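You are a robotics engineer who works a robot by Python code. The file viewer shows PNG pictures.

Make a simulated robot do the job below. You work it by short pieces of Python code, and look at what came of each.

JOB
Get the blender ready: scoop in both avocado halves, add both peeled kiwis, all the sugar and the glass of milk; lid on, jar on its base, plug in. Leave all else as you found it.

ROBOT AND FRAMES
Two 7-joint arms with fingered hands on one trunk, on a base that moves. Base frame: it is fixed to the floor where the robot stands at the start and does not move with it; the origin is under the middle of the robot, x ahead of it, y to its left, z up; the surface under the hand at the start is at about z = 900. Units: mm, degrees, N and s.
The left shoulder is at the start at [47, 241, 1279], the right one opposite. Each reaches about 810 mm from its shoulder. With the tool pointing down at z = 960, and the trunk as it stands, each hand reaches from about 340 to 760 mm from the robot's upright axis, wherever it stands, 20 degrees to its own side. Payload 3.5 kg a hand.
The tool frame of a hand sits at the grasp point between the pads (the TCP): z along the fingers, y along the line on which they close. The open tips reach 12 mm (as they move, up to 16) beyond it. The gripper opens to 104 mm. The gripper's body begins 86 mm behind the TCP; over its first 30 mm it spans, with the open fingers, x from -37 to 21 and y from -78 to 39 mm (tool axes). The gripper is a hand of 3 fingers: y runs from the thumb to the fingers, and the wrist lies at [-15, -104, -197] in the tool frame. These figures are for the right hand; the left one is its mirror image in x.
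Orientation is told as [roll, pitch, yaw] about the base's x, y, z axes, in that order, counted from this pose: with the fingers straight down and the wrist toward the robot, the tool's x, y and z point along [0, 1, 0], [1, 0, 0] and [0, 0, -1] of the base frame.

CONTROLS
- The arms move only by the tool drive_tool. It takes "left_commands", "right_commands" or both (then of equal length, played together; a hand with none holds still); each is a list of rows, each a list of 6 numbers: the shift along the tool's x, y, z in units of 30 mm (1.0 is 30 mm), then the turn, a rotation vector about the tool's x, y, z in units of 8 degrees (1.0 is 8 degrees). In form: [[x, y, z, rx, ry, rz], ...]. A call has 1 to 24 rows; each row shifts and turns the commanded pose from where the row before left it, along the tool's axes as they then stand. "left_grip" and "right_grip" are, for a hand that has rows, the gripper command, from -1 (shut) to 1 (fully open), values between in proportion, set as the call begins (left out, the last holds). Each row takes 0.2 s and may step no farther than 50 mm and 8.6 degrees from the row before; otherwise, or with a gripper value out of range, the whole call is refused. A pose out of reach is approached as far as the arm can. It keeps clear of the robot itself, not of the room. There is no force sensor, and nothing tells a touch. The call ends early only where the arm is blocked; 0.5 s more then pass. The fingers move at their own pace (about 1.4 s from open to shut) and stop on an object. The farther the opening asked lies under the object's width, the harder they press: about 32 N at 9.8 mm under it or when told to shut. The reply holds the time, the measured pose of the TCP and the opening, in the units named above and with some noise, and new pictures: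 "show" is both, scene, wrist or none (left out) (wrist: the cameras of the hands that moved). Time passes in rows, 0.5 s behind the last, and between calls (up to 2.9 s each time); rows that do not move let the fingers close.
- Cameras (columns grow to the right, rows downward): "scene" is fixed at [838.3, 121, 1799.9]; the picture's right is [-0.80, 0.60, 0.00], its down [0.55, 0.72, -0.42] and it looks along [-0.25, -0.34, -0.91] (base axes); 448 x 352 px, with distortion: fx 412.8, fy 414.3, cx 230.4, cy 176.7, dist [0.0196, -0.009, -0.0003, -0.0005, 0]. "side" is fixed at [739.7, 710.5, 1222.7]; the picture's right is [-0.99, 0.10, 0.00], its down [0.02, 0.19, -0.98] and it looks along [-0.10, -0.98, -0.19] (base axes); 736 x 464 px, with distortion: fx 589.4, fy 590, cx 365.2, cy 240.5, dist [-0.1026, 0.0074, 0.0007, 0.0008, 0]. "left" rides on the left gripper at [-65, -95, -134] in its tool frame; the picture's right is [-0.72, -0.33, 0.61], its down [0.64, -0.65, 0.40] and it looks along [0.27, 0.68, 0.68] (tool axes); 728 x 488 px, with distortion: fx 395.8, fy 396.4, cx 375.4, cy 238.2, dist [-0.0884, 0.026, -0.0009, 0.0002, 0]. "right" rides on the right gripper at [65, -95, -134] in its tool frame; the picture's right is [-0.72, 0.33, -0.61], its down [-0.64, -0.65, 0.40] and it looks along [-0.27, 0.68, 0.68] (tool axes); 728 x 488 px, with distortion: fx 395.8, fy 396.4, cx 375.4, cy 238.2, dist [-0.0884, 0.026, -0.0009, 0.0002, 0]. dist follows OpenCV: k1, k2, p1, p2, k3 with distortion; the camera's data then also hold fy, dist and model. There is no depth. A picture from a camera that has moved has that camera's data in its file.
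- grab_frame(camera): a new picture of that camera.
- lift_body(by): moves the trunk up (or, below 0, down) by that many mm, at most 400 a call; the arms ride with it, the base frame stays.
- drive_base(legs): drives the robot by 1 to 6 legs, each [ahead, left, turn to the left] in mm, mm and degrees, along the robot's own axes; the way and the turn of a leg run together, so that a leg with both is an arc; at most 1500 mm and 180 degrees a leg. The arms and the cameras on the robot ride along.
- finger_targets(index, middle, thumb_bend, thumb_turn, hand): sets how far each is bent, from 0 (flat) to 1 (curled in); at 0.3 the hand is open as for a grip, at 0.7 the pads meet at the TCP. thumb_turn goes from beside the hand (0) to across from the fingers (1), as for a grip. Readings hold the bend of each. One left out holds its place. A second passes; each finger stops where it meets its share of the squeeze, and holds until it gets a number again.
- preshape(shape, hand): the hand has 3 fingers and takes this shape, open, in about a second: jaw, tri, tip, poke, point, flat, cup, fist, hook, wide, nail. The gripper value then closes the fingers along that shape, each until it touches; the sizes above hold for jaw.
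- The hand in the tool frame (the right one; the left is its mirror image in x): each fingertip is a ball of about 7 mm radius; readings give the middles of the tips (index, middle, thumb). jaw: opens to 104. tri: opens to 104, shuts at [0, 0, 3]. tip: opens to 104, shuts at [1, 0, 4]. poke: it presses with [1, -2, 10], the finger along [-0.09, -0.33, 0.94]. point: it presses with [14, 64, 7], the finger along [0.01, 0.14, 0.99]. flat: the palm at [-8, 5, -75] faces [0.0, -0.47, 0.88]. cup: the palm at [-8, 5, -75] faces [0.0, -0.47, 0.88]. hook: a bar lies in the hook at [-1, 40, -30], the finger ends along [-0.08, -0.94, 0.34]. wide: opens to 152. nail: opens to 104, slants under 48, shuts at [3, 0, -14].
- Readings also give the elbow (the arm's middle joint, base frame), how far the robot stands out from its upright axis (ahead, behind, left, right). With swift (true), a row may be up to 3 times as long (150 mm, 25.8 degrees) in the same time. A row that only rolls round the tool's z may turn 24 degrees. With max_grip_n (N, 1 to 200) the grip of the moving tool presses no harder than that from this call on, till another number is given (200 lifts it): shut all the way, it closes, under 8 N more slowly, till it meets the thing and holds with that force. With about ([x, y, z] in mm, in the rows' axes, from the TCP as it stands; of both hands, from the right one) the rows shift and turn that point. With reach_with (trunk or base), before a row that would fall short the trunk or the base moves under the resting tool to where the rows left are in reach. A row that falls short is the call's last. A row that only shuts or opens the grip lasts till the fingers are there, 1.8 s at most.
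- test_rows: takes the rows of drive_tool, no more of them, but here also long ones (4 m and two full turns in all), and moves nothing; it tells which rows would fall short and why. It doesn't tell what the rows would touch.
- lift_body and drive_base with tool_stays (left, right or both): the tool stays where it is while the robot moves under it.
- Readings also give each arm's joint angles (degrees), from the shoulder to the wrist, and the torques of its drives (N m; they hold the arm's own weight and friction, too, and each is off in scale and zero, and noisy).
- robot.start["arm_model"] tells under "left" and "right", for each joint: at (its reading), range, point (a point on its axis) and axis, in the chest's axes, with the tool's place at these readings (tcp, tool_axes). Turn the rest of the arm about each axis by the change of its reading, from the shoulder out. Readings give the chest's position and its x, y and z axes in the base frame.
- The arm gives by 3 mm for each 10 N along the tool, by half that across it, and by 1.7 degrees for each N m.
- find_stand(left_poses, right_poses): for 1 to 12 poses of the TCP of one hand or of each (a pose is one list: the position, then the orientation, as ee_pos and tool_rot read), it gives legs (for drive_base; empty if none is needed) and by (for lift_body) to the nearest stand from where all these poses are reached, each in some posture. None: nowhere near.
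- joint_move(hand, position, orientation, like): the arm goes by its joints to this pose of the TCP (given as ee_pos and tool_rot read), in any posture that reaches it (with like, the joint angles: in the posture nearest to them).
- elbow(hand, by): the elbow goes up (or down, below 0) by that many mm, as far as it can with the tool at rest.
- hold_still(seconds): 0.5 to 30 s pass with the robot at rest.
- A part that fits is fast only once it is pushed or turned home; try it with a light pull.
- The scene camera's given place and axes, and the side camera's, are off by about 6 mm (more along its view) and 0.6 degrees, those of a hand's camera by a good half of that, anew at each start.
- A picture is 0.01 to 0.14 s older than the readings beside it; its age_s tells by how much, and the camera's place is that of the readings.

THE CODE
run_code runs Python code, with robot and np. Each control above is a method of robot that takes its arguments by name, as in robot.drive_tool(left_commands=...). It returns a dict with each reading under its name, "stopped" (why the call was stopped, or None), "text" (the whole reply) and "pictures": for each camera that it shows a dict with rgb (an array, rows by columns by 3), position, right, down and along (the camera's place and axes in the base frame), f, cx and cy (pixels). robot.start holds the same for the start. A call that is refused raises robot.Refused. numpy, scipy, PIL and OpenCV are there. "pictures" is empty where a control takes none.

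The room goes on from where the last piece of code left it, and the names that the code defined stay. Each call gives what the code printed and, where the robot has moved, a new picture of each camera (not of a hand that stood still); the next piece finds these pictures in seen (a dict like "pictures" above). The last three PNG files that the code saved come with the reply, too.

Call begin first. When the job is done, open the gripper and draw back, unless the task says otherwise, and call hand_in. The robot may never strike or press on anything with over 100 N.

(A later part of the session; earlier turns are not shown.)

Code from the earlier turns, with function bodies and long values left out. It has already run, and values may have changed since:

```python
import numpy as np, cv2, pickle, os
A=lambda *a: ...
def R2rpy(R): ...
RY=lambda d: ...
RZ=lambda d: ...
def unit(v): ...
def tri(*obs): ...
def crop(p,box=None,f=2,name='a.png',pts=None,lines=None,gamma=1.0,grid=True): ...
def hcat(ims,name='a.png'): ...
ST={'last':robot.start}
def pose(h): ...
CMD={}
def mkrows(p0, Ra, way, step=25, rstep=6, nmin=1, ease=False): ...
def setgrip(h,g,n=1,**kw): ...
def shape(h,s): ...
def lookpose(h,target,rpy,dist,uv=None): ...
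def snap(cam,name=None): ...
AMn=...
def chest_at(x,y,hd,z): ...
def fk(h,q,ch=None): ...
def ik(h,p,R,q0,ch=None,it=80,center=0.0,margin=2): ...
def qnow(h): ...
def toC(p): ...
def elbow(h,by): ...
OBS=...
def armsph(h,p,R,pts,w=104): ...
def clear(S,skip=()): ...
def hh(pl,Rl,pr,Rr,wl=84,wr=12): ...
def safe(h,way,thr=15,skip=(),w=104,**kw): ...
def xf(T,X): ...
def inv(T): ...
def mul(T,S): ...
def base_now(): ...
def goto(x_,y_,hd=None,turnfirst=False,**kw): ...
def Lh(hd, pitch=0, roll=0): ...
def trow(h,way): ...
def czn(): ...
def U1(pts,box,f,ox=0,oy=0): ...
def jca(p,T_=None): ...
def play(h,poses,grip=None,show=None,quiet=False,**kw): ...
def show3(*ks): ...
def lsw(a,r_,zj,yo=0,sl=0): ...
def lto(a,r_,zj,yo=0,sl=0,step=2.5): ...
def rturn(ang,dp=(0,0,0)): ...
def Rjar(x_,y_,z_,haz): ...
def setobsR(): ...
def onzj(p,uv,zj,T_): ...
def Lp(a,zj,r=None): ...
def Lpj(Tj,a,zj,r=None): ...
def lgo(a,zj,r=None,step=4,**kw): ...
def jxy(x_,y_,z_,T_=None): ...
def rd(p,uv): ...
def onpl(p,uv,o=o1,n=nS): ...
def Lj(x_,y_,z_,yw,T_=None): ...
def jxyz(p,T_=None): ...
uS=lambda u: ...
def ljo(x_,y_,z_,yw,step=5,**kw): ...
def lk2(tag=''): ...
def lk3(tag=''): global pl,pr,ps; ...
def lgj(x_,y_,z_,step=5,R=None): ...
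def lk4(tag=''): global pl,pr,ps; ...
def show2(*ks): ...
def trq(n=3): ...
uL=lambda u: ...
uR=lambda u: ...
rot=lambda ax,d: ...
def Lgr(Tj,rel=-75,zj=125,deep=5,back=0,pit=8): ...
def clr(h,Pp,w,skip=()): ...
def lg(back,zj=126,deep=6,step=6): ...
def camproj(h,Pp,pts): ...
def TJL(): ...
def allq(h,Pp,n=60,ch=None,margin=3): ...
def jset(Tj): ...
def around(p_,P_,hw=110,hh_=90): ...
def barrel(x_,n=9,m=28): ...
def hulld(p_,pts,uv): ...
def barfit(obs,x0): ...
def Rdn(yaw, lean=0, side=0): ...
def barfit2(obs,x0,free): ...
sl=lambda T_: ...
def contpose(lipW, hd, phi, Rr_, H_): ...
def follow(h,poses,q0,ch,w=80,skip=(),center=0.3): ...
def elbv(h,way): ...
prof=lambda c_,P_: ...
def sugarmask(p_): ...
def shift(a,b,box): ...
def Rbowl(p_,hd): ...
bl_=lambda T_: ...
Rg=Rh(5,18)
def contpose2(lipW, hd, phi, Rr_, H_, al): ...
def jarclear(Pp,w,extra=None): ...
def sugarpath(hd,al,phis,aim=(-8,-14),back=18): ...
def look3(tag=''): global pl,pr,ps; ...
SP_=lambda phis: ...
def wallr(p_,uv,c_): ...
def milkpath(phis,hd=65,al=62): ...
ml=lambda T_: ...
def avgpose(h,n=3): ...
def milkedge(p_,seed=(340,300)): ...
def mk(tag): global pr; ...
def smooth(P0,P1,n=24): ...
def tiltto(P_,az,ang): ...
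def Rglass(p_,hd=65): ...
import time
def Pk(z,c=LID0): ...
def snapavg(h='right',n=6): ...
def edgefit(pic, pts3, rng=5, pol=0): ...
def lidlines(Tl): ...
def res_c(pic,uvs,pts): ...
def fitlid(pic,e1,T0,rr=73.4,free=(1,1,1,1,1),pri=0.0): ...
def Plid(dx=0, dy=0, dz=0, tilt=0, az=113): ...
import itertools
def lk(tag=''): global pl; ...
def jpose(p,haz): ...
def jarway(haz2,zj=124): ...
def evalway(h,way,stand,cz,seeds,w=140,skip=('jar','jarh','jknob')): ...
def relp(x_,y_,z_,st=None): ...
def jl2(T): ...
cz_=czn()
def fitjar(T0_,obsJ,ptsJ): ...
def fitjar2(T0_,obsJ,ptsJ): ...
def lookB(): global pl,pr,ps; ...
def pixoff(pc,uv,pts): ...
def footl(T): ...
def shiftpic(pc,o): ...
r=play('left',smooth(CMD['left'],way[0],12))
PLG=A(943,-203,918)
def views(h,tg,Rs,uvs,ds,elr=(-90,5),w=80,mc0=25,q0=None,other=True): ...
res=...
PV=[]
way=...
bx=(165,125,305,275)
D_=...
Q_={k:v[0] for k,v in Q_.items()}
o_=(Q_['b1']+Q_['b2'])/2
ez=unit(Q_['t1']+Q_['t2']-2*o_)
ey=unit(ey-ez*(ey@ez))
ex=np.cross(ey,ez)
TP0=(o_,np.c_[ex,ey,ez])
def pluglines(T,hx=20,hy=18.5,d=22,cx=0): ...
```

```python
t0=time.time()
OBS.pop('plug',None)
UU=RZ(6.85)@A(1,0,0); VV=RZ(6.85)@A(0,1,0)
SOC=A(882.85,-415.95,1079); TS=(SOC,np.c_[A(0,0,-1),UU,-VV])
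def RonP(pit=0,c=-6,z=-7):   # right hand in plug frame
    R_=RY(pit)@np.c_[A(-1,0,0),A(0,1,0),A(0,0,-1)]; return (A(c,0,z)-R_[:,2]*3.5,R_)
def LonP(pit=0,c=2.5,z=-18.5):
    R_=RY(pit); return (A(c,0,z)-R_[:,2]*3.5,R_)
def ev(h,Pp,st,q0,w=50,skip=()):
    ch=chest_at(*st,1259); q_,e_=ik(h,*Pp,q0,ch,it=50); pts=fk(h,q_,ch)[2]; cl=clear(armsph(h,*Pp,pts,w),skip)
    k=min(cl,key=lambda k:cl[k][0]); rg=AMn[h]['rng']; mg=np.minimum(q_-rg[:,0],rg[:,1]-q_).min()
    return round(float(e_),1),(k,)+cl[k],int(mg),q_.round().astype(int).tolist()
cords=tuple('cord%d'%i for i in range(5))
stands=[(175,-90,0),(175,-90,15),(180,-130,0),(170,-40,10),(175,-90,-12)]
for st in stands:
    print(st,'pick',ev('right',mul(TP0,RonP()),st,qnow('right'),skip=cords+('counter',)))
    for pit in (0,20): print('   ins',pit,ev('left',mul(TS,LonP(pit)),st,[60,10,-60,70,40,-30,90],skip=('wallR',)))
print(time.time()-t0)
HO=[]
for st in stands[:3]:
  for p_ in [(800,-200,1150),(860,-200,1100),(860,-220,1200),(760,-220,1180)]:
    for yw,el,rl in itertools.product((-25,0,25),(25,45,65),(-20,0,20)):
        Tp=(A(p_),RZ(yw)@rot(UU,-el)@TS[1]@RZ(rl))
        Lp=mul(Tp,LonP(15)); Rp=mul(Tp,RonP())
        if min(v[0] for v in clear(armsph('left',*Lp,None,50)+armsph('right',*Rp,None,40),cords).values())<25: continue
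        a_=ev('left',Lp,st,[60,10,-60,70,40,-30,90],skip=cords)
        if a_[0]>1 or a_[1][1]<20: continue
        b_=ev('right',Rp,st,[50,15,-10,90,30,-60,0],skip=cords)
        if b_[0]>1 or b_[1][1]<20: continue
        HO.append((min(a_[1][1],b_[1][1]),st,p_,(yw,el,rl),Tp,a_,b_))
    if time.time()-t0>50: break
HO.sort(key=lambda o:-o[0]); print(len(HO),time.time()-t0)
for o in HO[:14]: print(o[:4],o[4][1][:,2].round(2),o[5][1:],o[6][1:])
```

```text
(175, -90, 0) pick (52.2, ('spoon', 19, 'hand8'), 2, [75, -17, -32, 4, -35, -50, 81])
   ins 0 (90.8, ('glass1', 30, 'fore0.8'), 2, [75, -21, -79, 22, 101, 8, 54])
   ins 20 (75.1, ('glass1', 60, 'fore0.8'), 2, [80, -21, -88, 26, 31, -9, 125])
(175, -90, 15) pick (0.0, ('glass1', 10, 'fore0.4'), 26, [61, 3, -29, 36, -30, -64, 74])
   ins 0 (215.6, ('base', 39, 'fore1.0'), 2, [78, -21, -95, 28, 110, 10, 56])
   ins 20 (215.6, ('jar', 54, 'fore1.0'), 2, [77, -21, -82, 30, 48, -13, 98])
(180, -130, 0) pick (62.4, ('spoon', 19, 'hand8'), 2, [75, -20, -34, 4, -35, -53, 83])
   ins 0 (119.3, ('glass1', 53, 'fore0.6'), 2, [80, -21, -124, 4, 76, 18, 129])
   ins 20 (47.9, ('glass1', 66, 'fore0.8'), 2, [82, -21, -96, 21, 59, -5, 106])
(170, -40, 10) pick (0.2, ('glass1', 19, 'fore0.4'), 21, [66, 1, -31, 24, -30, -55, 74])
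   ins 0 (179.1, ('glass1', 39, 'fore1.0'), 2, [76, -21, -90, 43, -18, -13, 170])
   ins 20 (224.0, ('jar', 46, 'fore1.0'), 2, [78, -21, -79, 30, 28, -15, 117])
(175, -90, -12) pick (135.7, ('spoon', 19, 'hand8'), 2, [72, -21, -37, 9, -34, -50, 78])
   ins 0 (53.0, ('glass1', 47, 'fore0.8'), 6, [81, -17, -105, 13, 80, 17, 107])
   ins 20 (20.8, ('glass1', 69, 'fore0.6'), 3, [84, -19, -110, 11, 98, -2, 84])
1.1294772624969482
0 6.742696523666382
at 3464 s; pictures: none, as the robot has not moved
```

```python
t0=time.time()
sL=[[60,10,-60,70,40,-30,90],[60,20,-50,60,100,-30,20],[30,20,-20,100,-20,-50,110]]
def evs(h,Pp,st,seeds,**k): return min([ev(h,Pp,st,s,**k) for s in seeds],key=lambda o:(o[0]>1,-min(o[2],20)-min(o[1][1],40)))
for st in [(180,-100,-25),(180,-130,-25),(175,-70,-30),(180,-130,-18),(175,-100,-35)]:
    for pit in (0,15,30): print(st,pit,evs('left',mul(TS,LonP(pit)),st,sL,skip=('wallR',)))
print('pitch sign',(TS[1]@RY(15))[:,2])
HO=[]
for st in [(172,-60,15),(175,-80,0)]:
  for p_ in [(640,-130,1200),(700,-150,1180),(720,-100,1200),(700,-200,1220)]:
    for yw,el,rl in itertools.product((-20,10,40),(0,25,50),(-25,0,25)):
        Tp=(A(p_),RZ(yw)@rot(UU,-el)@TS[1]@RZ(rl))
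        if Tp[1][2,2]<-0.01: Tp=(A(p_),RZ(yw)@rot(UU,el)@TS[1]@RZ(rl))
        Lp=mul(Tp,LonP(-15 if (TS[1]@RY(15))[2,2]>0 else 15)); Rp=mul(Tp,RonP())
        if min(v[0] for v in clear(armsph('left',*Lp,None,50)+armsph('right',*Rp,None,40),cords).values())<25: continue
        b_=ev('right',Rp,st,[50,15,-10,90,30,-60,0],skip=cords)
        if b_[0]>1 or b_[1][1]<20: continue
        a_=evs('left',Lp,st,sL[::2],skip=cords)
        if a_[0]>1 or a_[1][1]<20: continue
        HO.append((min(a_[1][1],b_[1][1],2*a_[2],2*b_[2]),st,p_,(yw,el,rl),Tp,a_,b_))
    if time.time()-t0>45: break
HO.sort(key=lambda o:-o[0]); print(len(HO), time.time()-t0)
for o in HO[:14]: print(o[:4],o[4][1][:,2].round(2),o[5][1:],o[6][1:])
```

```text
(180, -100, -25) 0 (0.2, ('glass2', 3, 'fore0.2'), 30, [61, 8, -54, 46, 106, 9, 30])
(180, -100, -25) 15 (0.0, ('glass2', 9, 'fore0.0'), 29, [60, 7, -42, 54, 14, -21, 104])
(180, -100, -25) 30 (0.1, ('glass2', 46, 'fore0.0'), 31, [69, 8, -51, 54, 22, -36, 99])
(180, -130, -25) 0 (0.0, ('glass2', 3, 'fore0.2'), 38, [60, 15, -59, 55, 121, 12, 22])
(180, -130, -25) 15 (0.0, ('glass2', -1, 'fore0.0'), 35, [57, 12, -42, 62, 16, -23, 104])
(180, -130, -25) 30 (0.1, ('glass2', 37, 'fore0.0'), 37, [66, 14, -51, 63, 24, -39, 99])
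(175, -70, -30) 0 (0.0, ('glass2', 5, 'fore0.2'), 32, [61, 10, -53, 46, 111, 11, 25])
(175, -70, -30) 15 (0.0, ('glass2', 9, 'fore0.0'), 31, [59, 8, -38, 54, 9, -22, 107])
(175, -70, -30) 30 (0.0, ('glass2', 48, 'fore0.0'), 33, [68, 10, -49, 54, 20, -37, 101])
(180, -130, -18) 0 (0.0, ('glass1', -2, 'fore0.6'), 21, [62, -1, -48, 36, 30, 5, 97])
(180, -130, -18) 15 (0.0, ('glass2', 25, 'fore0.0'), 24, [64, 2, -48, 47, 25, -16, 97])
(180, -130, -18) 30 (0.1, ('glass2', 58, 'fore0.0'), 24, [72, 2, -55, 47, 29, -32, 92])
(175, -100, -35) 0 (0.1, ('glass2', -42, 'fore0.2'), 37, [45, 14, -25, 65, -2, -9, 119])
(175, -100, -35) 15 (0.0, ('glass2', -3, 'fore0.0'), 44, [52, 21, -36, 71, 10, -28, 111])
(175, -100, -35) 30 (0.0, ('glass2', 34, 'fore0.0'), 47, [61, 24, -46, 72, 19, -43, 104])
pitch sign [ 0.12 -0.96 -0.26]
72 10.356752157211304
(50, (172, -60, 15), (640, -130, 1200), (10, 0, 25)) [ 0.29 -0.96  0.  ] (('counter', 92, 'fore0.0'), 25, [45, 7, -57, 118, -2, -44, 99]) (('counter', 58, 'fore0.0'), 25, [19, 7, 25, 119, 97, -75, 22])
(42, (175, -80, 0), (640, -130, 1200), (10, 25, 25)) [ 0.26 -0.87  0.42] (('glass2', 43, 'hand1'), 21, [12, 5, -34, 123, -26, -15, 109]) (('wallR', 60, 'hand0'), 26, [40, 4, 2, 109, 77, -86, 21])
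(39, (175, -80, 0), (700, -200, 1220), (-20, 25, 25)) [-0.21 -0.88  0.42] (('jar', 39, 'hand0'), 41, [57, 18, -62, 88, 43, 13, 89]) (('wallR', 39, 'hand0'), 24, [38, 4, 8, 120, 53, -80, 34])
(38, (172, -60, 15), (640, -130, 1200), (10, 0, 0)) [ 0.29 -0.96  0.  ] (('jar', 92, 'hand5'), 25, [53, 5, -55, 119, 16, -63, 112]) (('counter', 47, 'fore0.0'), 19, [25, 4, 29, 124, 81, -91, 53])
(38, (175, -80, 0), (700, -150, 1180), (10, 25, 0)) [ 0.26 -0.87  0.42] (('glass2', 41, 'hand0'), 30, [27, 9, -36, 114, 1, -28, 115]) (('wallR', 49, 'hand0'), 19, [48, 1, 5, 98, 62, -96, 37])
(37, (172, -60, 15), (700, -150, 1180), (10, 0, 25)) [ 0.29 -0.96  0.  ] (('jar', 82, 'hand5'), 23, [48, 1, -56, 101, -2, -34, 98]) (('wallR', 37, 'hand0'), 34, [26, 12, 24, 101, 101, -76, 13])
(37, (175, -80, 0), (700, -150, 1180), (10, 0, 25)) [ 0.29 -0.96  0.  ] (('counter', 79, 'fore0.0'), 24, [41, 19, -47, 119, -6, -42, 103]) (('wallR', 37, 'hand0'), 22, [37, 0, 8, 87, 94, -76, 6])
(36, (172, -60, 15), (640, -130, 1200), (10, 25, 25)) [ 0.26 -0.87  0.42] (('glass2', 43, 'hand1'), 18, [22, -5, -47, 107, -28, -11, 113]) (('counter', 59, 'fore0.0'), 21, [29, 16, 22, 122, 85, -88, 27])
(35, (172, -60, 15), (700, -150, 1180), (10, 0, 0)) [ 0.29 -0.96  0.  ] (('jar', 76, 'hand5'), 23, [55, 0, -55, 102, 17, -52, 108]) (('wallR', 35, 'hand0'), 26, [30, 9, 28, 108, 83, -88, 44])
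(35, (175, -80, 0), (700, -150, 1180), (10, 0, 0)) [ 0.29 -0.96  0.  ] (('jar', 76, 'hand5'), 23, [48, 19, -46, 120, 14, -60, 114]) (('wallR', 35, 'hand0'), 19, [40, -3, 12, 94, 75, -86, 37])
(28, (172, -60, 15), (720, -100, 1200), (10, 0, 25)) [ 0.29 -0.96  0.  ] (('jar', 28, 'hand5'), 31, [53, 8, -54, 102, 8, -32, 96]) (('counter', 53, 'fore0.0'), 30, [32, 8, 19, 100, 93, -73, 14])
(28, (172, -60, 15), (720, -100, 1200), (40, 0, 25)) [ 0.73 -0.68  0.  ] (('jar', 56, 'hand6'), 14, [43, -9, -58, 105, -37, -64, 110]) (('glass1', 75, 'fore0.2'), 16, [51, 13, 12, 63, 109, -98, 4])
(28, (175, -80, 0), (720, -100, 1200), (10, 0, 25)) [ 0.29 -0.96  0.  ] (('jar', 28, 'hand5'), 24, [44, 28, -43, 120, 4, -39, 103]) (('wallR', 85, 'hand0'), 17, [42, -6, 5, 83, 89, -72, 6])
(28, (175, -80, 0), (720, -100, 1200), (40, 0, 0)) [ 0.73 -0.68  0.  ] (('jar', 49, 'hand6'), 19, [45, 4, -47, 124, -21, -90, 120]) (('wallR', 76, 'hand0'), 14, [69, -3, 4, 40, 88, -100, 14])
at 3464 s; pictures: none, as the robot has not moved
```

```python
safe('right',[(A(820,-225,1060),CMD['right'][1]),(A(720,-215,1160),Rdn(-10,25))],thr=12,w=80)
print(ST['last']['right_elbow'],toC(ST['last']['right_elbow']))
safe('left',[(A(600,240,1200),Lh(-35,15))],thr=10,w=150)
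shape('left','jaw'); setgrip('left',60/52-1,2)
if toC(ST['last']['right_elbow'])[1]<-360: elbow('right',-120)
print(ST['last']['right_elbow'],ST['last']['left_elbow'])
goto(170,-58,15,turnfirst=True); st_=base_now(); cz_=czn()
r=ST['last']; print(r['stopped'],pose('left')[0],pose('right')[0],r['right_elbow'],toC(r['right_elbow']),cz_)
Rg=mul(TP0,RonP(z=-7.5)); Rg=(Rg[0],rot(TP0[1][:,0],-3*np.sign(1))@Rg[1]) if False else Rg
print(Rg[0],R2rpy(Rg[1]),[ (Rg[0]+Rg[1]@A(t_)).round() for t_ in ((6,33,4),(-11,33,4),(0,-33,3))])
Rp_=(Rg[0]-Rg[1][:,2]*55,Rg[1])
way=[(A(850,-200,1080),Rdn(-25,22)),Rp_]
print(trow('right',way+[Rg])[:80],elbv('right',way+[Rg]))
```

```text
right at [ 717.1 -214.9 1158.6] [  0.  -25.2 -10.1] w 80.8 err [-2.9  0.1 -1.4] [-0.03 -0.2  -0.1 ]
[421.7, -318.7, 1071.7] [ 380.68 -366.72 1071.7 ]
Traceback (most recent call last):
  File "code856", line 3, in <module>
    safe('left',[(A(600,240,1200),Lh(-35,15))],thr=10,w=150)
    ~~~~^^^^^^^^^^^^^^^^^^^^^^^^^^^^^^^^^^^^^^^^^^^^^^^^^^^^
  File "code44", line 10, in safe
    if bad or worst>3: raise RuntimeError('unsafe %s ikerr %.1f q %s'%(bad,worst,np.round(q)))
                       ^^^^^^^^^^^^^^^^^^^^^^^^^^^^^^^^^^^^^^^^^^^^^^^^^^^^^^^^^^^^^^^^^^^^^^^
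RuntimeError: unsafe {} ikerr 15.6 q [ 34.  43. -26. 144.   6. -81. 128.]
at 3466 s; pictures: scene, right, side
```

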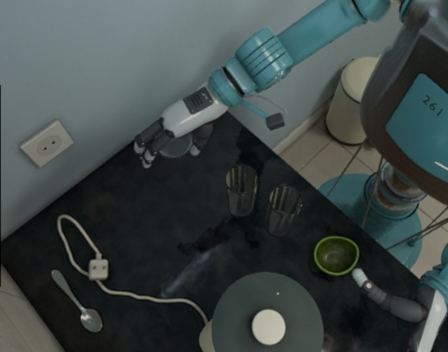

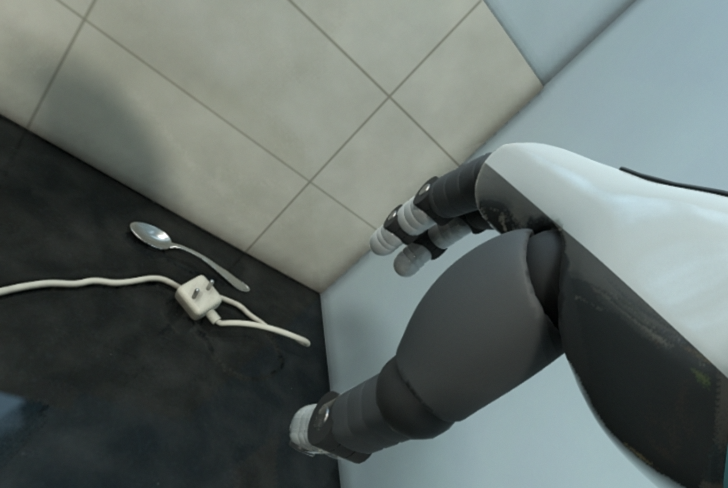

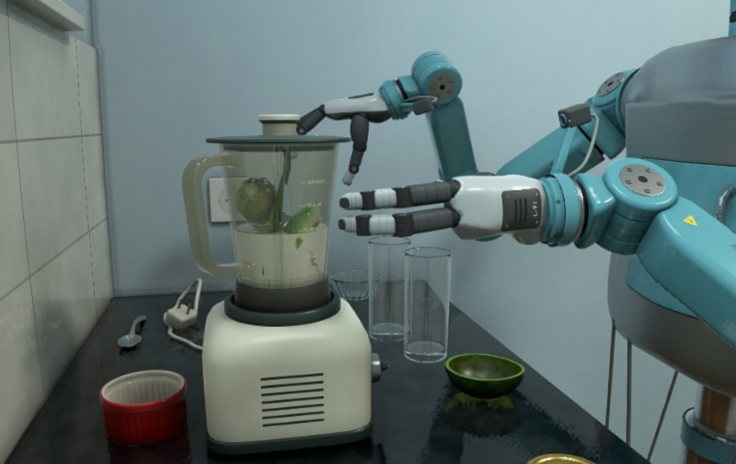

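```python
shape('left','jaw'); setgrip('left',60/52-1,2)
safe('left',[(A(610,185,1190),Lh(-52,10)),(A(555,110,1210),Lh(-68,15))],thr=15,w=60)
elbow('right',-60)
print(ST['last']['right_elbow'],ST['last']['left_elbow'],qnow('left'))
goto(170,-58,15,turnfirst=True); st_=base_now(); cz_=czn()
r=ST['last']; print(r['stopped'],pose('left')[0],pose('right')[0],r['right_elbow'],toC(r['right_elbow']),cz_)
Rg=mul(TP0,RonP(z=-7.5))
print(Rg[0],R2rpy(Rg[1]),[ (Rg[0]+Rg[1]@A(t_)).round() for t_ in ((6,33,4),(-11,33,4),(0,-33,3))])
Rp_=(Rg[0]-Rg[1][:,2]*55,Rg[1])
way=[(A(850,-200,1080),Rdn(-25,22)),Rp_]
print(trow('right',way+[Rg])[:80],elbv('right',way+[Rg]))
```

```text
left at [ 668.2  180.  1155.1] [-87.9   1.1  52.8] w 58.6 err [0.18 0.49 0.26] [-0.08 -0.27 -0.01]
Traceback (most recent call last):
  File "code857", line 2, in <module>
    safe('left',[(A(610,185,1190),Lh(-52,10)),(A(555,110,1210),Lh(-68,15))],thr=15,w=60)
    ~~~~^^^^^^^^^^^^^^^^^^^^^^^^^^^^^^^^^^^^^^^^^^^^^^^^^^^^^^^^^^^^^^^^^^^^^^^^^^^^^^^^
  File "code44", line 10, in safe
    if bad or worst>3: raise RuntimeError('unsafe %s ikerr %.1f q %s'%(bad,worst,np.round(q)))
                       ^^^^^^^^^^^^^^^^^^^^^^^^^^^^^^^^^^^^^^^^^^^^^^^^^^^^^^^^^^^^^^^^^^^^^^^
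RuntimeError: unsafe {} ikerr 10.0 q [ 47.  48. -40. 144.  29. -58. 125.]
at 3468 s; pictures: scene, left, side
```

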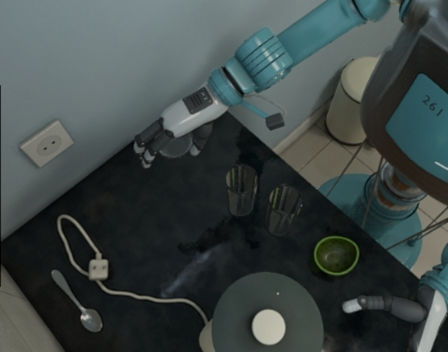

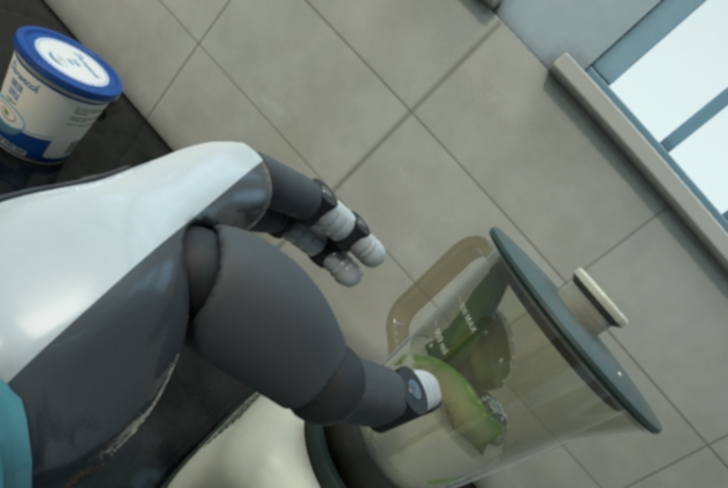

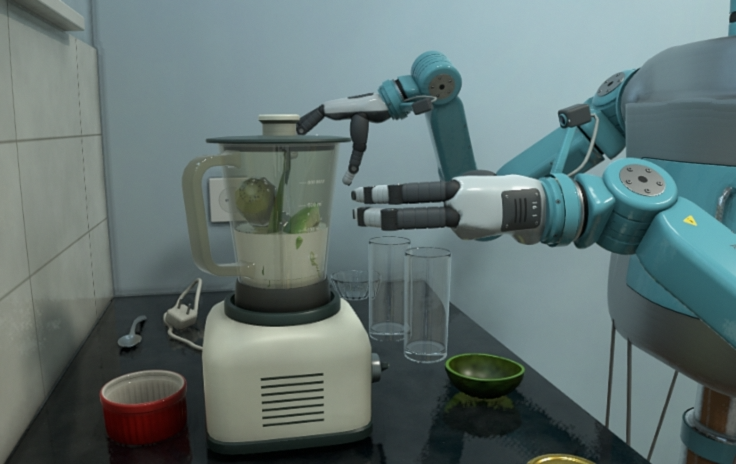

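```python
safe('left',[(A(625,130,1160),Lh(-48,8)),(A(585,10,1170),Lh(-62,12))],thr=15,w=60)
elbow('right',-60)
print(ST['last']['right_elbow'],ST['last']['left_elbow'],qnow('left'))
goto(170,-58,15,turnfirst=True); st_=base_now(); cz_=czn()
r=ST['last']; print(r['stopped'],pose('left')[0],pose('right')[0],r['right_elbow'],toC(r['right_elbow']),cz_)
Rg=mul(TP0,RonP(z=-7.5))
print(Rg[0],R2rpy(Rg[1]),[ (Rg[0]+Rg[1]@A(t_)).round() for t_ in ((6,33,4),(-11,33,4),(0,-33,3))])
Rp_=(Rg[0]-Rg[1][:,2]*55,Rg[1])
way=[(A(850,-200,1080),Rdn(-25,22)),Rp_]
print(trow('right',way+[Rg])[:80],elbv('right',way+[Rg]))
```

```text
left at [ 584.5   10.5 1171.6] [-78.    0.1  28.2] w 60.4 err [-0.5  0.5  1.6] [-0.05  0.09  0.2 ]
[417.9, -243.9, 1045.9] [341.3, 359.4, 1035.1] [ 42.2  20.6 -54.4 135.4  -4.9 -71.8 127.1]
base [174.3, -54.6, 14.9]
None [ 616.1   19.5 1170.9] [ 786.2 -180.5 1157.5] [494.9, -261.1, 1042.8] [ 460.23 -318.26 1042.8 ] 1260.1
[ 945.79 -198.34  924.83] [ -1.9  -21.52 -29.98] [array([ 977., -209.,  933.]), array([ 968., -224.,  934.]), array([ 920., -184.,  910.])]
every row is in reach
right fingertips at the last pose, as now bent (base frame ([-310, -304, -297, -290, -288, -285, -282, -278, -272, -274, -274], array([ 58.,   2., -11.,  38., -43., -58.,  66.]))
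at 3474 s; pictures: scene, right, left, side
```

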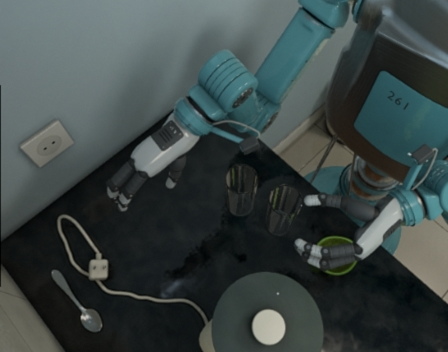

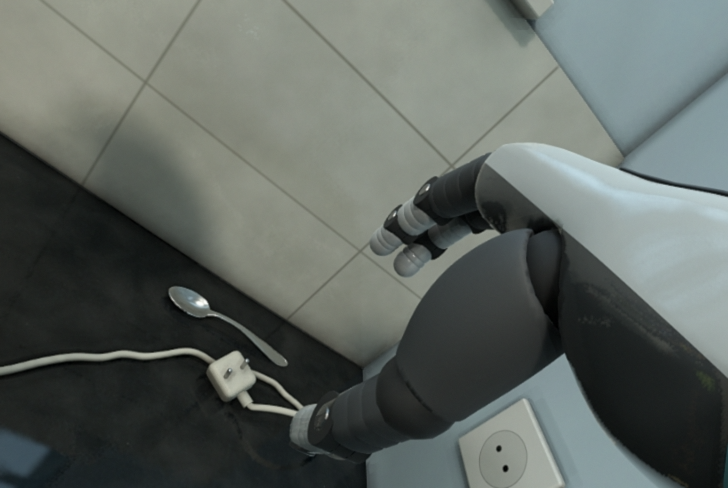

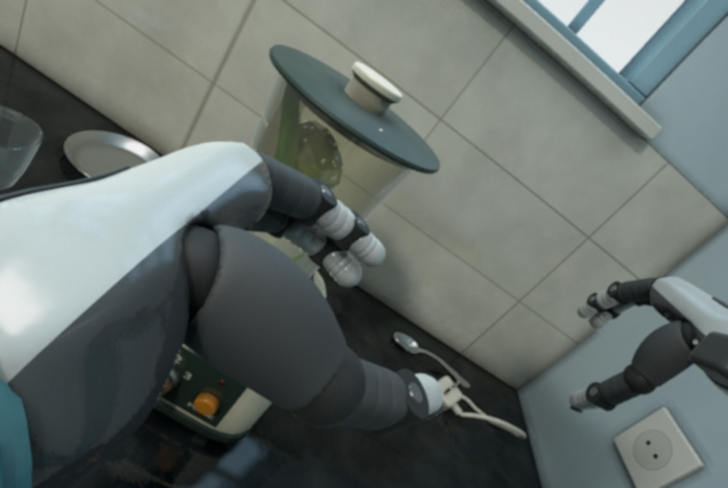

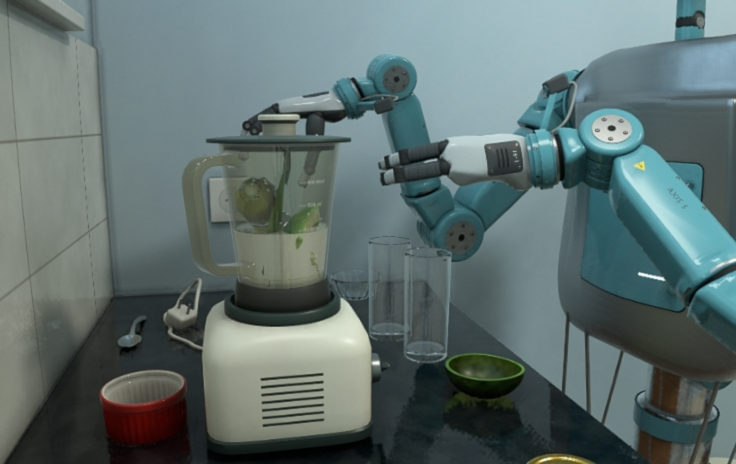

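```python
safe('right',[way[0]],thr=12,w=56,grip=56/52-1)
r=elbow('right',70); print(r['right_elbow'],toC(r['right_elbow']))
def minclear(h,w=56,skip=()):
    p_,R_,pts=fk(h,qnow(h))[:3]; cl=clear(armsph(h,p_,R_,pts,w),skip); return sorted([(v[0],k,v[1]) for k,v in cl.items()])[:3]
safe('right',[(Rg[0]-Rg[1][:,2]*80,Rg[1])],thr=12,w=56,skip=cords)
print(minclear('right'),ST['last']['right_elbow'])
safe('right',[(Rg[0]-Rg[1][:,2]*28,Rg[1])],thr=8,w=56,skip=cords)
print(minclear('right'),ST['last']['right_elbow'],ST['last']['right_fingertips'])
pr=snap('right'); crop(pr,(240,200,460,440),4.5,'a.png',gamma=0.8,lines=pluglines(TP0,19,18,24))
```

```text
right at [ 851.8 -201.  1078.6] [  0.  -22.2 -25.1] w 55.6 err [ 1.8 -1.  -1.4] [-0.08 -0.18 -0.1 ]
[541.1, -356.0, 1120.0] [ 494.78 -418.   1120.  ]
right at [ 924.4 -181.2 1000.2] [ -1.9 -21.7 -30. ] w 55.0 err [2.68 0.19 0.99] [-0.09 -0.16 -0.02]
[(49, 'base', 'hand12'), (50, 'glass1', 'fore0.4'), (66, 'jar', 'hand12')] [553.1, -277.6, 1123.2]
right at [ 940.4 -193.1  952. ] [ -1.9 -21.7 -30. ] w 55.0 err [ 3.03 -0.7   1.14] [-0.09 -0.16 -0.02]
[(28, 'counter', 'hand11'), (29, 'glass1', 'fore0.4'), (36, 'cord2', 'hand11')] [553.5, -264.9, 1117.4] [[5.9, 34.7, 4.6], [-11.3, 35.3, 4.3], [-0.2, -35.9, 3.0]]
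at 3479 s; pictures: scene, right, side, a.png
```

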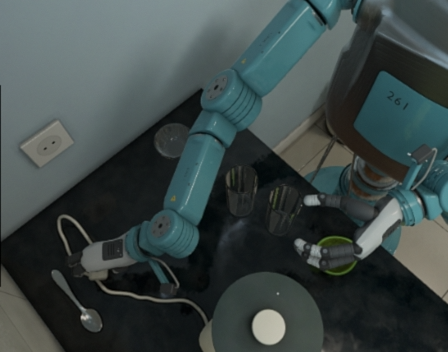

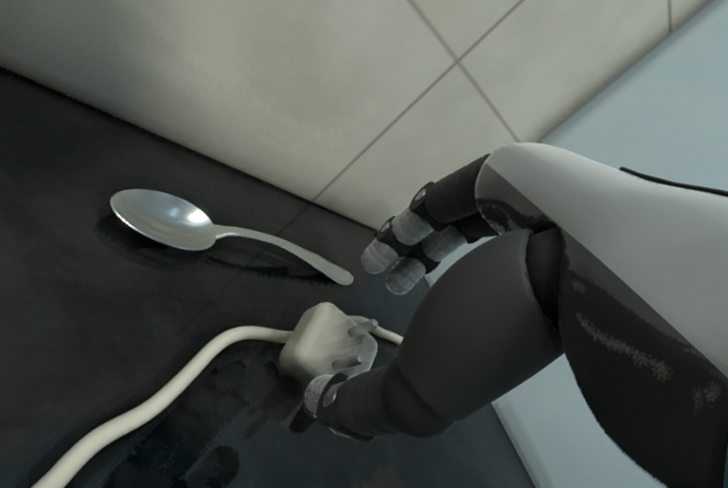

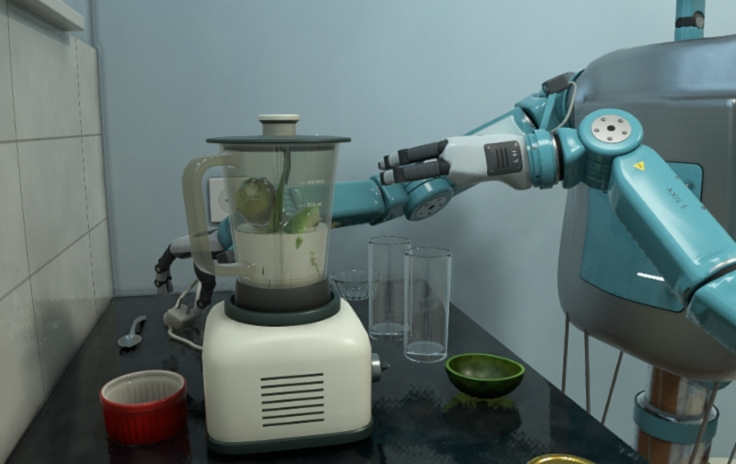

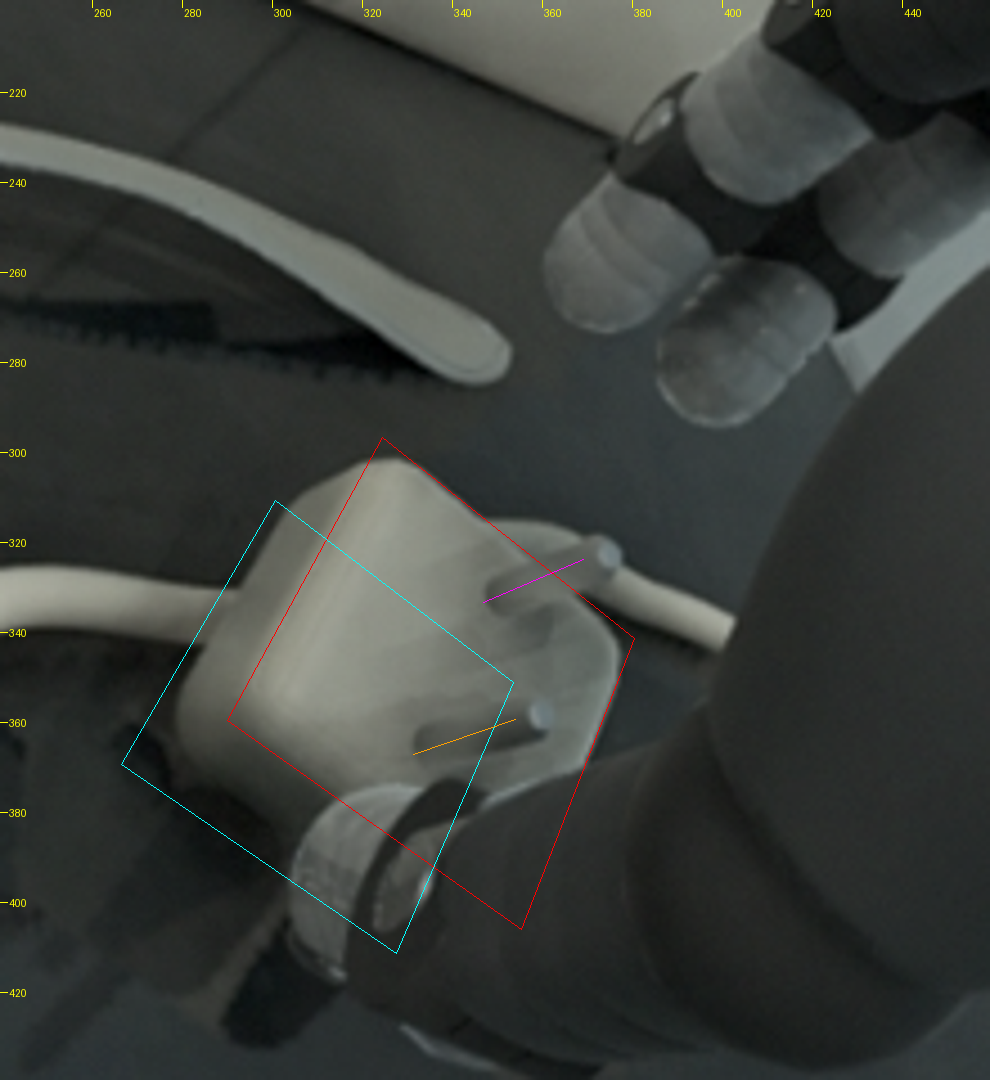

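```python
Rg2=(Rg[0]+A(-2.8,-0.3,0),Rg[1])
r=setgrip('right',50/52-1,2)
r=play('right',smooth(CMD['right'],Rg2,8)); print(r['right_joint torques'],minclear('right',50,cords+('counter',)))
pa=snap('right')
r=setgrip('right',-1,4,max_grip_n=10); print(r['right_fingertips'])
r=setgrip('right',-1,2,max_grip_n=22); print(r['right_fingertips']); pb=snap('right')
r=play('right',smooth(CMD['right'],(Rg2[0]+A(-8,0,40),Rg2[1]),8)); print(r['right_fingertips']); pc=snap('right')
hcat([crop(p_,(250,210,450,420),3.2,None,gamma=0.7) for p_ in (pa,pb,pc)],'a.png')
```

```text
right at [ 940.3 -193.4  952. ] [ -1.8 -21.7 -30. ] w 50.0 err [ 2.93 -1.    1.14] [-0.01 -0.2   0.02]
right at [ 944.4 -198.7  926.3] [ -1.9 -21.7 -30. ] w 49.8 err [ 1.41 -0.06  1.47] [-0.09 -0.16 -0.02]
[15.54, 0.38, 1.35, 3.84, -0.77, 0.2, 0.14] [(17, 'glass1', 'fore0.4'), (21, 'spoon', 'hand8'), (57, 'base', 'hand12')]
right at [ 944.4 -198.7  926.3] [ -1.8 -21.7 -30. ] w 30.4 err [ 1.41 -0.06  1.47] [-0.01 -0.2   0.02]
[[7.3, 20.6, 3.9], [-10.8, 21.8, 4.1], [0.5, -24.4, 3.1]]
right at [ 944.3 -198.6  926.2] [ -1.9 -21.7 -30. ] w 27.6 err [1.31 0.04 1.37] [-0.09 -0.16 -0.02]
[[6.4, 19.5, 4.2], [-11.0, 20.7, 4.3], [-0.2, -23.8, 3.4]]
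right at [ 936.5 -199.9  966.5] [ -1.8 -21.7 -30. ] w 27.5 err [ 1.51 -1.26  1.67] [-0.01 -0.2   0.02]
[[6.4, 19.5, 4.2], [-10.6, 21.2, 4.1], [-0.2, -23.8, 3.4]]
at 3486 s; pictures: scene, right, side, a.png
```

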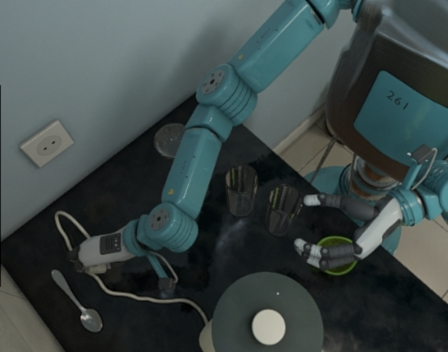

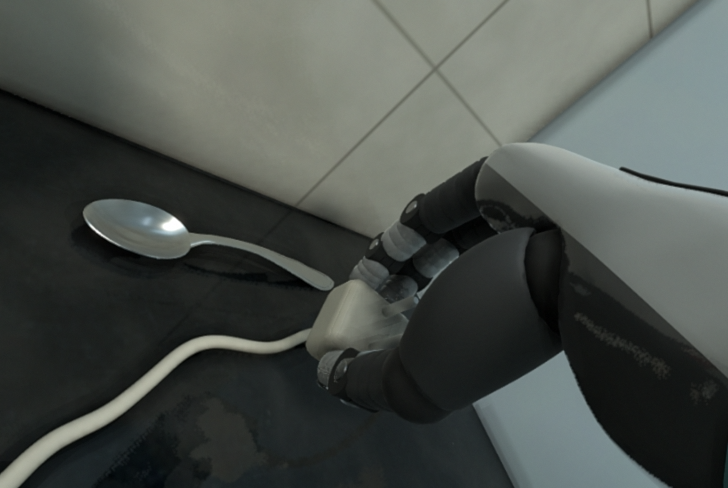

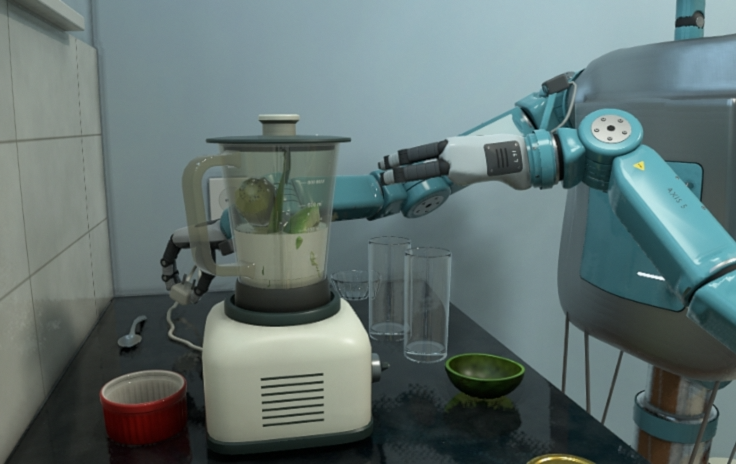

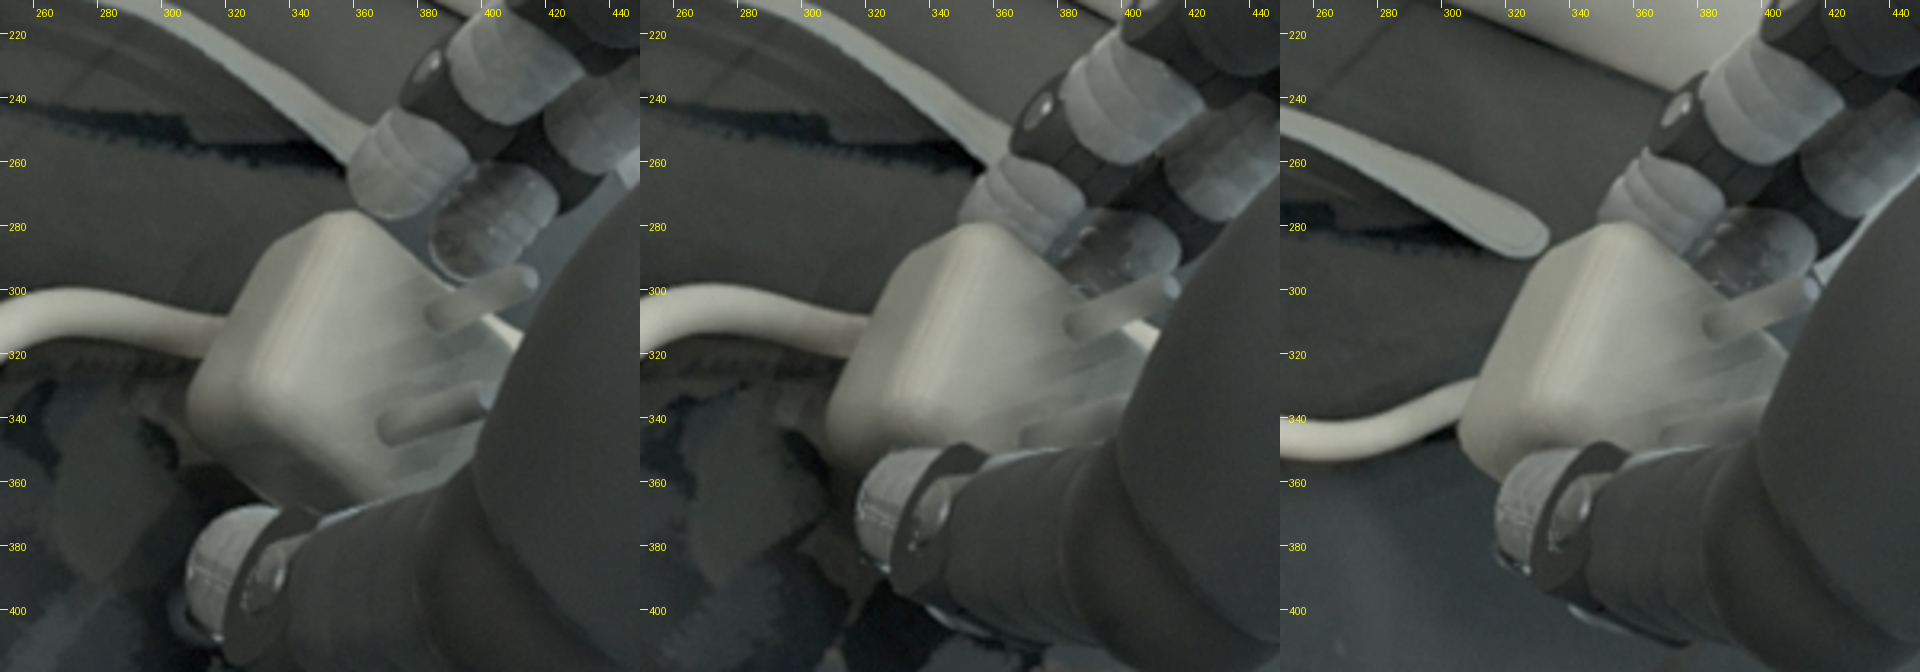

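```python
PinR=mul(inv(Rg),(TP0[0]+TP0[1]@A(0,-1.8,0),TP0[1]))
ch=chest_at(*st_,czn()); W1=(A(890,-205,1090),Rdn(-8,20)); HO=[]
for p_ in [(715,-150,1170),(735,-140,1160),(735,-160,1150)]:
    for yw,el,rl in itertools.product((10,20),(0,12,25),(10,25)):
        Tp=(A(p_),RZ(yw)@rot(UU,el)@TS[1]@RZ(rl))
        if Tp[1][2,2]<-0.01: Tp=(A(p_),RZ(yw)@rot(UU,-el)@TS[1]@RZ(rl))
        Rp=mul(Tp,inv(PinR)); Lp=mul(Tp,LonP(22))
        w_,mg,qs,cl=follow('right',mkrows(*CMD['right'],[W1,Rp],50,12),qnow('right'),ch,w=40,skip=cords+('counter','spoon'))
        a_=ev('left',Lp,st_,qnow('left'),skip=cords)
        cr=min([v[0] for v in cl.values()]+[30])
        if w_<1 and a_[0]<1: HO.append((min(cr,a_[1][1],2*a_[2],2*mg.min()),p_,(yw,el,rl),Tp,cl,qs[-1].round(),a_))
HO.sort(key=lambda o:(-o[0],-o[1][0]))
for o in HO[:6]: print(o[:3],*o[4:])
TpH=HO[0][3]; RpH=mul(TpH,inv(PinR))
t=trow('right',[W1,RpH]); print(t[:80],elbv('right',[W1,RpH]))
safe('right',[W1],thr=10,w=40,skip=cords+('counter',),step=15,rstep=4)
print(ST['last']['right_fingertips'],ST['last']['right_elbow'])
```

```text
(-48, (735, -140, 1160), (20, 25, 10)) {'wallR': (-48, 'fore0.0')} [ 42.  46. -13.  90. 111. -67.  16.] (0.0, ('glass2', 19, 'hand0'), 17, [40, -6, -57, 90, -36, -30, 142])
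(-49, (735, -140, 1160), (20, 12, 10)) {'wallR': (-49, 'fore0.0')} [ 37.  39.  -5.  87. 115. -68.  15.] (0.0, ('jar', 64, 'hand5'), 21, [51, -1, -63, 96, -16, -45, 128])
(-50, (735, -140, 1160), (20, 0, 10)) {'wallR': (-50, 'fore0.0')} [ 33.  32.   2.  84. 117. -70.  15.] (0.0, ('jar', 67, 'hand5'), 21, [60, -1, -64, 98, -2, -57, 117])
(-55, (735, -140, 1160), (20, 25, 25)) {'wallR': (-55, 'fore0.0')} [ 42.  41.  -9.  85. 116. -71.  -4.] (0.0, ('glass2', -10, 'hand0'), 13, [35, -9, -54, 85, -69, -25, 155])
(-55, (735, -160, 1150), (20, 0, 10)) {'wallR': (-55, 'fore0.0')} [ 32.  32.   4.  82. 118. -73.  13.] (0.0, ('jar', 86, 'hand5'), 18, [59, -4, -66, 94, -4, -57, 119])
(-55, (735, -160, 1150), (20, 12, 10)) {'wallR': (-55, 'fore0.0')} [ 35.  40.  -3.  85. 116. -70.  12.] (0.0, ('glass2', 55, 'hand0'), 18, [50, -5, -64, 92, -19, -44, 130])
every row is in reach
right fingertips at the last pose, as now bent (base frame ([-369, -392, -412, -429, -444, -458, -471, -482, -490, -497, -501, -502, -500, -496, -489, -480], array([ 43.,  42.,  -9.,  88., 106., -71.,  16.]))
right at [ 890.9 -203.8 1090.9] [ -0.1 -20.3  -8. ] w 26.2 err [0.9 1.2 0.9] [-0.13 -0.28 -0.03]
[[6.4, 19.5, 4.2], [-11.3, 21.2, 3.9], [1.1, -23.5, 2.7]] [538.5, -383.2, 1139.0]
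at 3489 s; pictures: scene, right, side
```

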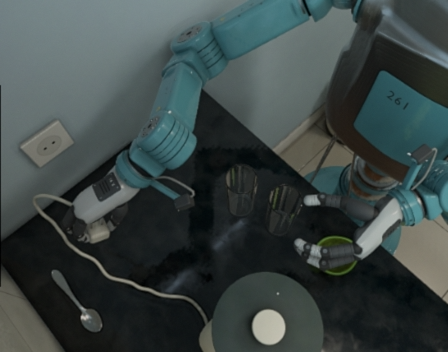

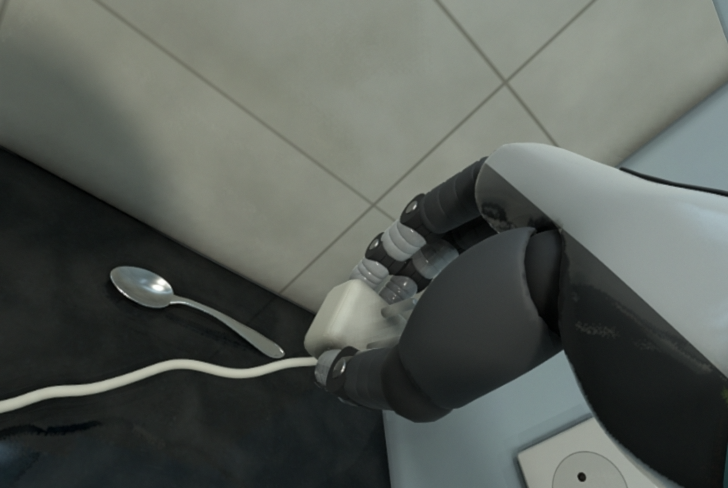

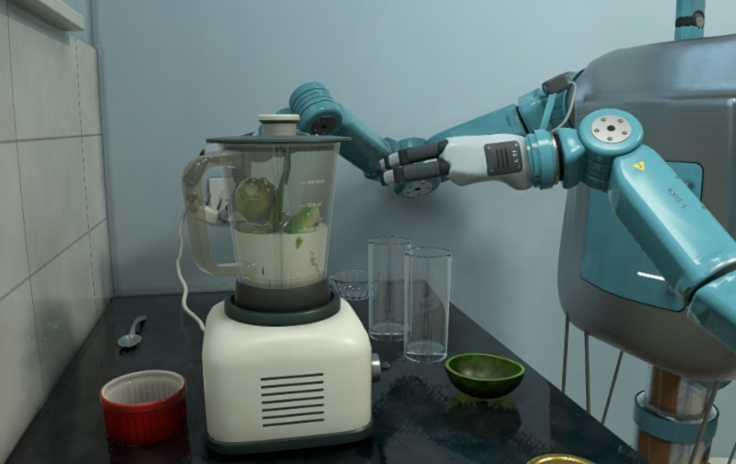

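```python
TpH=(A(720,-140,1165),RZ(17)@rot(UU,5)@TS[1]@RZ(12))
if TpH[1][2,2]<0: TpH=(TpH[0],RZ(17)@rot(UU,-5)@TS[1]@RZ(12))
RpH=mul(TpH,inv(PinR))
r=elbow('right',-90); print(toC(r['right_elbow']).round(),minclear('right',40,cords))
ps_=mkrows(*CMD['right'],[RpH],12,4); print(len(ps_))
for i in range(0,len(ps_),4):
    r=play('right',ps_[i:i+4],quiet=True)
    if r.get('bad'): break
    e=toC(r['right_elbow']); mc=minclear('right',40,cords)
    if e[1]<-405: r=elbow('right',-50); e=toC(r['right_elbow']); mc=minclear('right',40,cords)
    print(i,e.round(),mc[0],qnow('right').round())
    if mc[0][0]<15: break
print(ST['last']['right_fingertips'],pose('right')[0]-RpH[0])
pl=snap('left'); pr=snap('right'); ps=snap('side')
```

```text
[ 479. -321. 1066.] [(52, 'glass1', 'fore0.2'), (113, 'counter', 'fore0.0'), (120, 'sugar', 'fore0.0')]
25
0 [ 476. -338. 1060.] (74, 'glass1', 'fore0.2') [ 48.  12.   4.  97.   8. -86.  18.]
4 [ 468. -351. 1060.] (91, 'glass1', 'fore0.2') [ 46.  13.  10. 100.  25. -90.  18.]
8 [ 465. -346. 1052.] (71, 'wallR', 'hand0') [ 45.  12.  18. 100.  39. -94.  17.]
12 [ 459. -354. 1046.] (44, 'wallR', 'hand0') [ 43.  12.  23.  98.  56. -94.  19.]
16 [ 446. -358. 1036.] (30, 'wallR', 'hand0') [ 40.  13.  25.  94.  71. -92.  20.]
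20 [ 432. -355. 1026.] (34, 'wallR', 'hand0') [ 37.  12.  24.  92.  86. -90.  21.]
24 [ 431. -359. 1023.] (35, 'wallR', 'hand0') [ 36.  12.  24.  91.  90. -89.  21.]
[[4.7, 20.7, 4.4], [-11.3, 21.2, 3.9], [1.1, -23.5, 2.7]] [ 2.76 -0.15  1.13]
at 3498 s; pictures: scene, right, side
```

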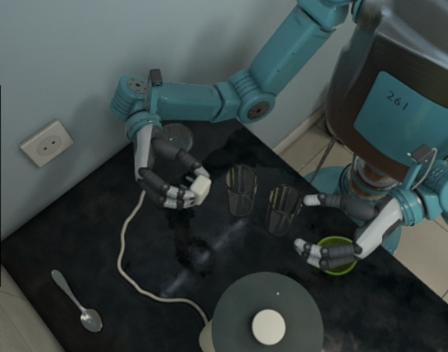

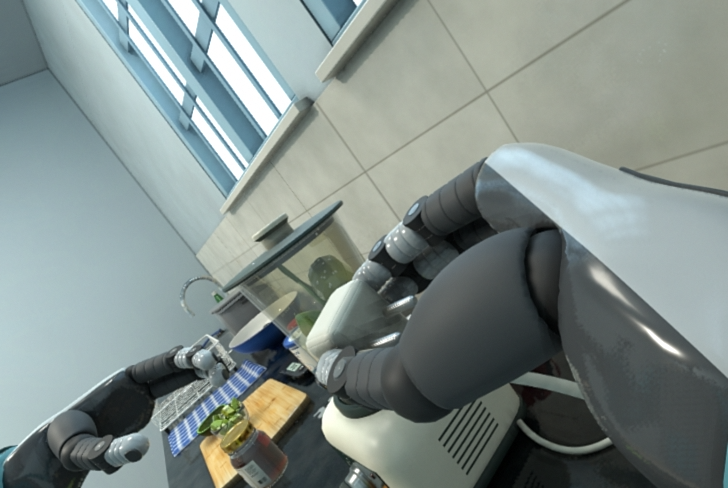

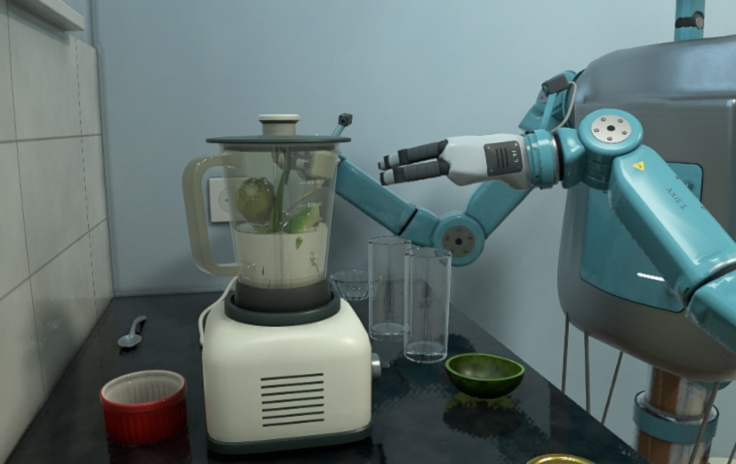

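```python
TpH=mul(CMD['right'],PinR)
Lp=mul(TpH,LonP(22,c=3,z=-17.5)); Lpre=(Lp[0]-TpH[1][:,2]*38,Lp[1])
way=[(A(645,-25,1185),Lh(-58,15)),Lpre]
print(trow('left',way+[Lp])[:60])
safe('left',way,thr=15,w=56,skip=cords,grip=56/52-1); print(minclear('left'),qnow('left'))
pl=snap('left'); pr=snap('right')
hcat([crop(pl,(310,190,490,390),5,None,gamma=0.8,lines=pluglines(TpH,19,17,24)),crop(pr,(270,220,450,420),5,None,gamma=0.8,lines=pluglines(TpH,19,17,24))],'a.png')
```

```text
every row is in reach
left fingertips at the last pose, as n
left at [ 696.5  -87.8 1155.8] [-72.9 -11.8  24.7] w 55.8 err [-0.22 -1.33 -2.43] [ 0.12  0.23 -0.17]
[(46, 'jar', 'hand5'), (97, 'glass2', 'hand2'), (102, 'glass1', 'hand11')] [ 53.5   7.2 -61.7 106.3  -2.6 -50.  116.8]
at 3500 s; pictures: scene, left, side, a.png
```

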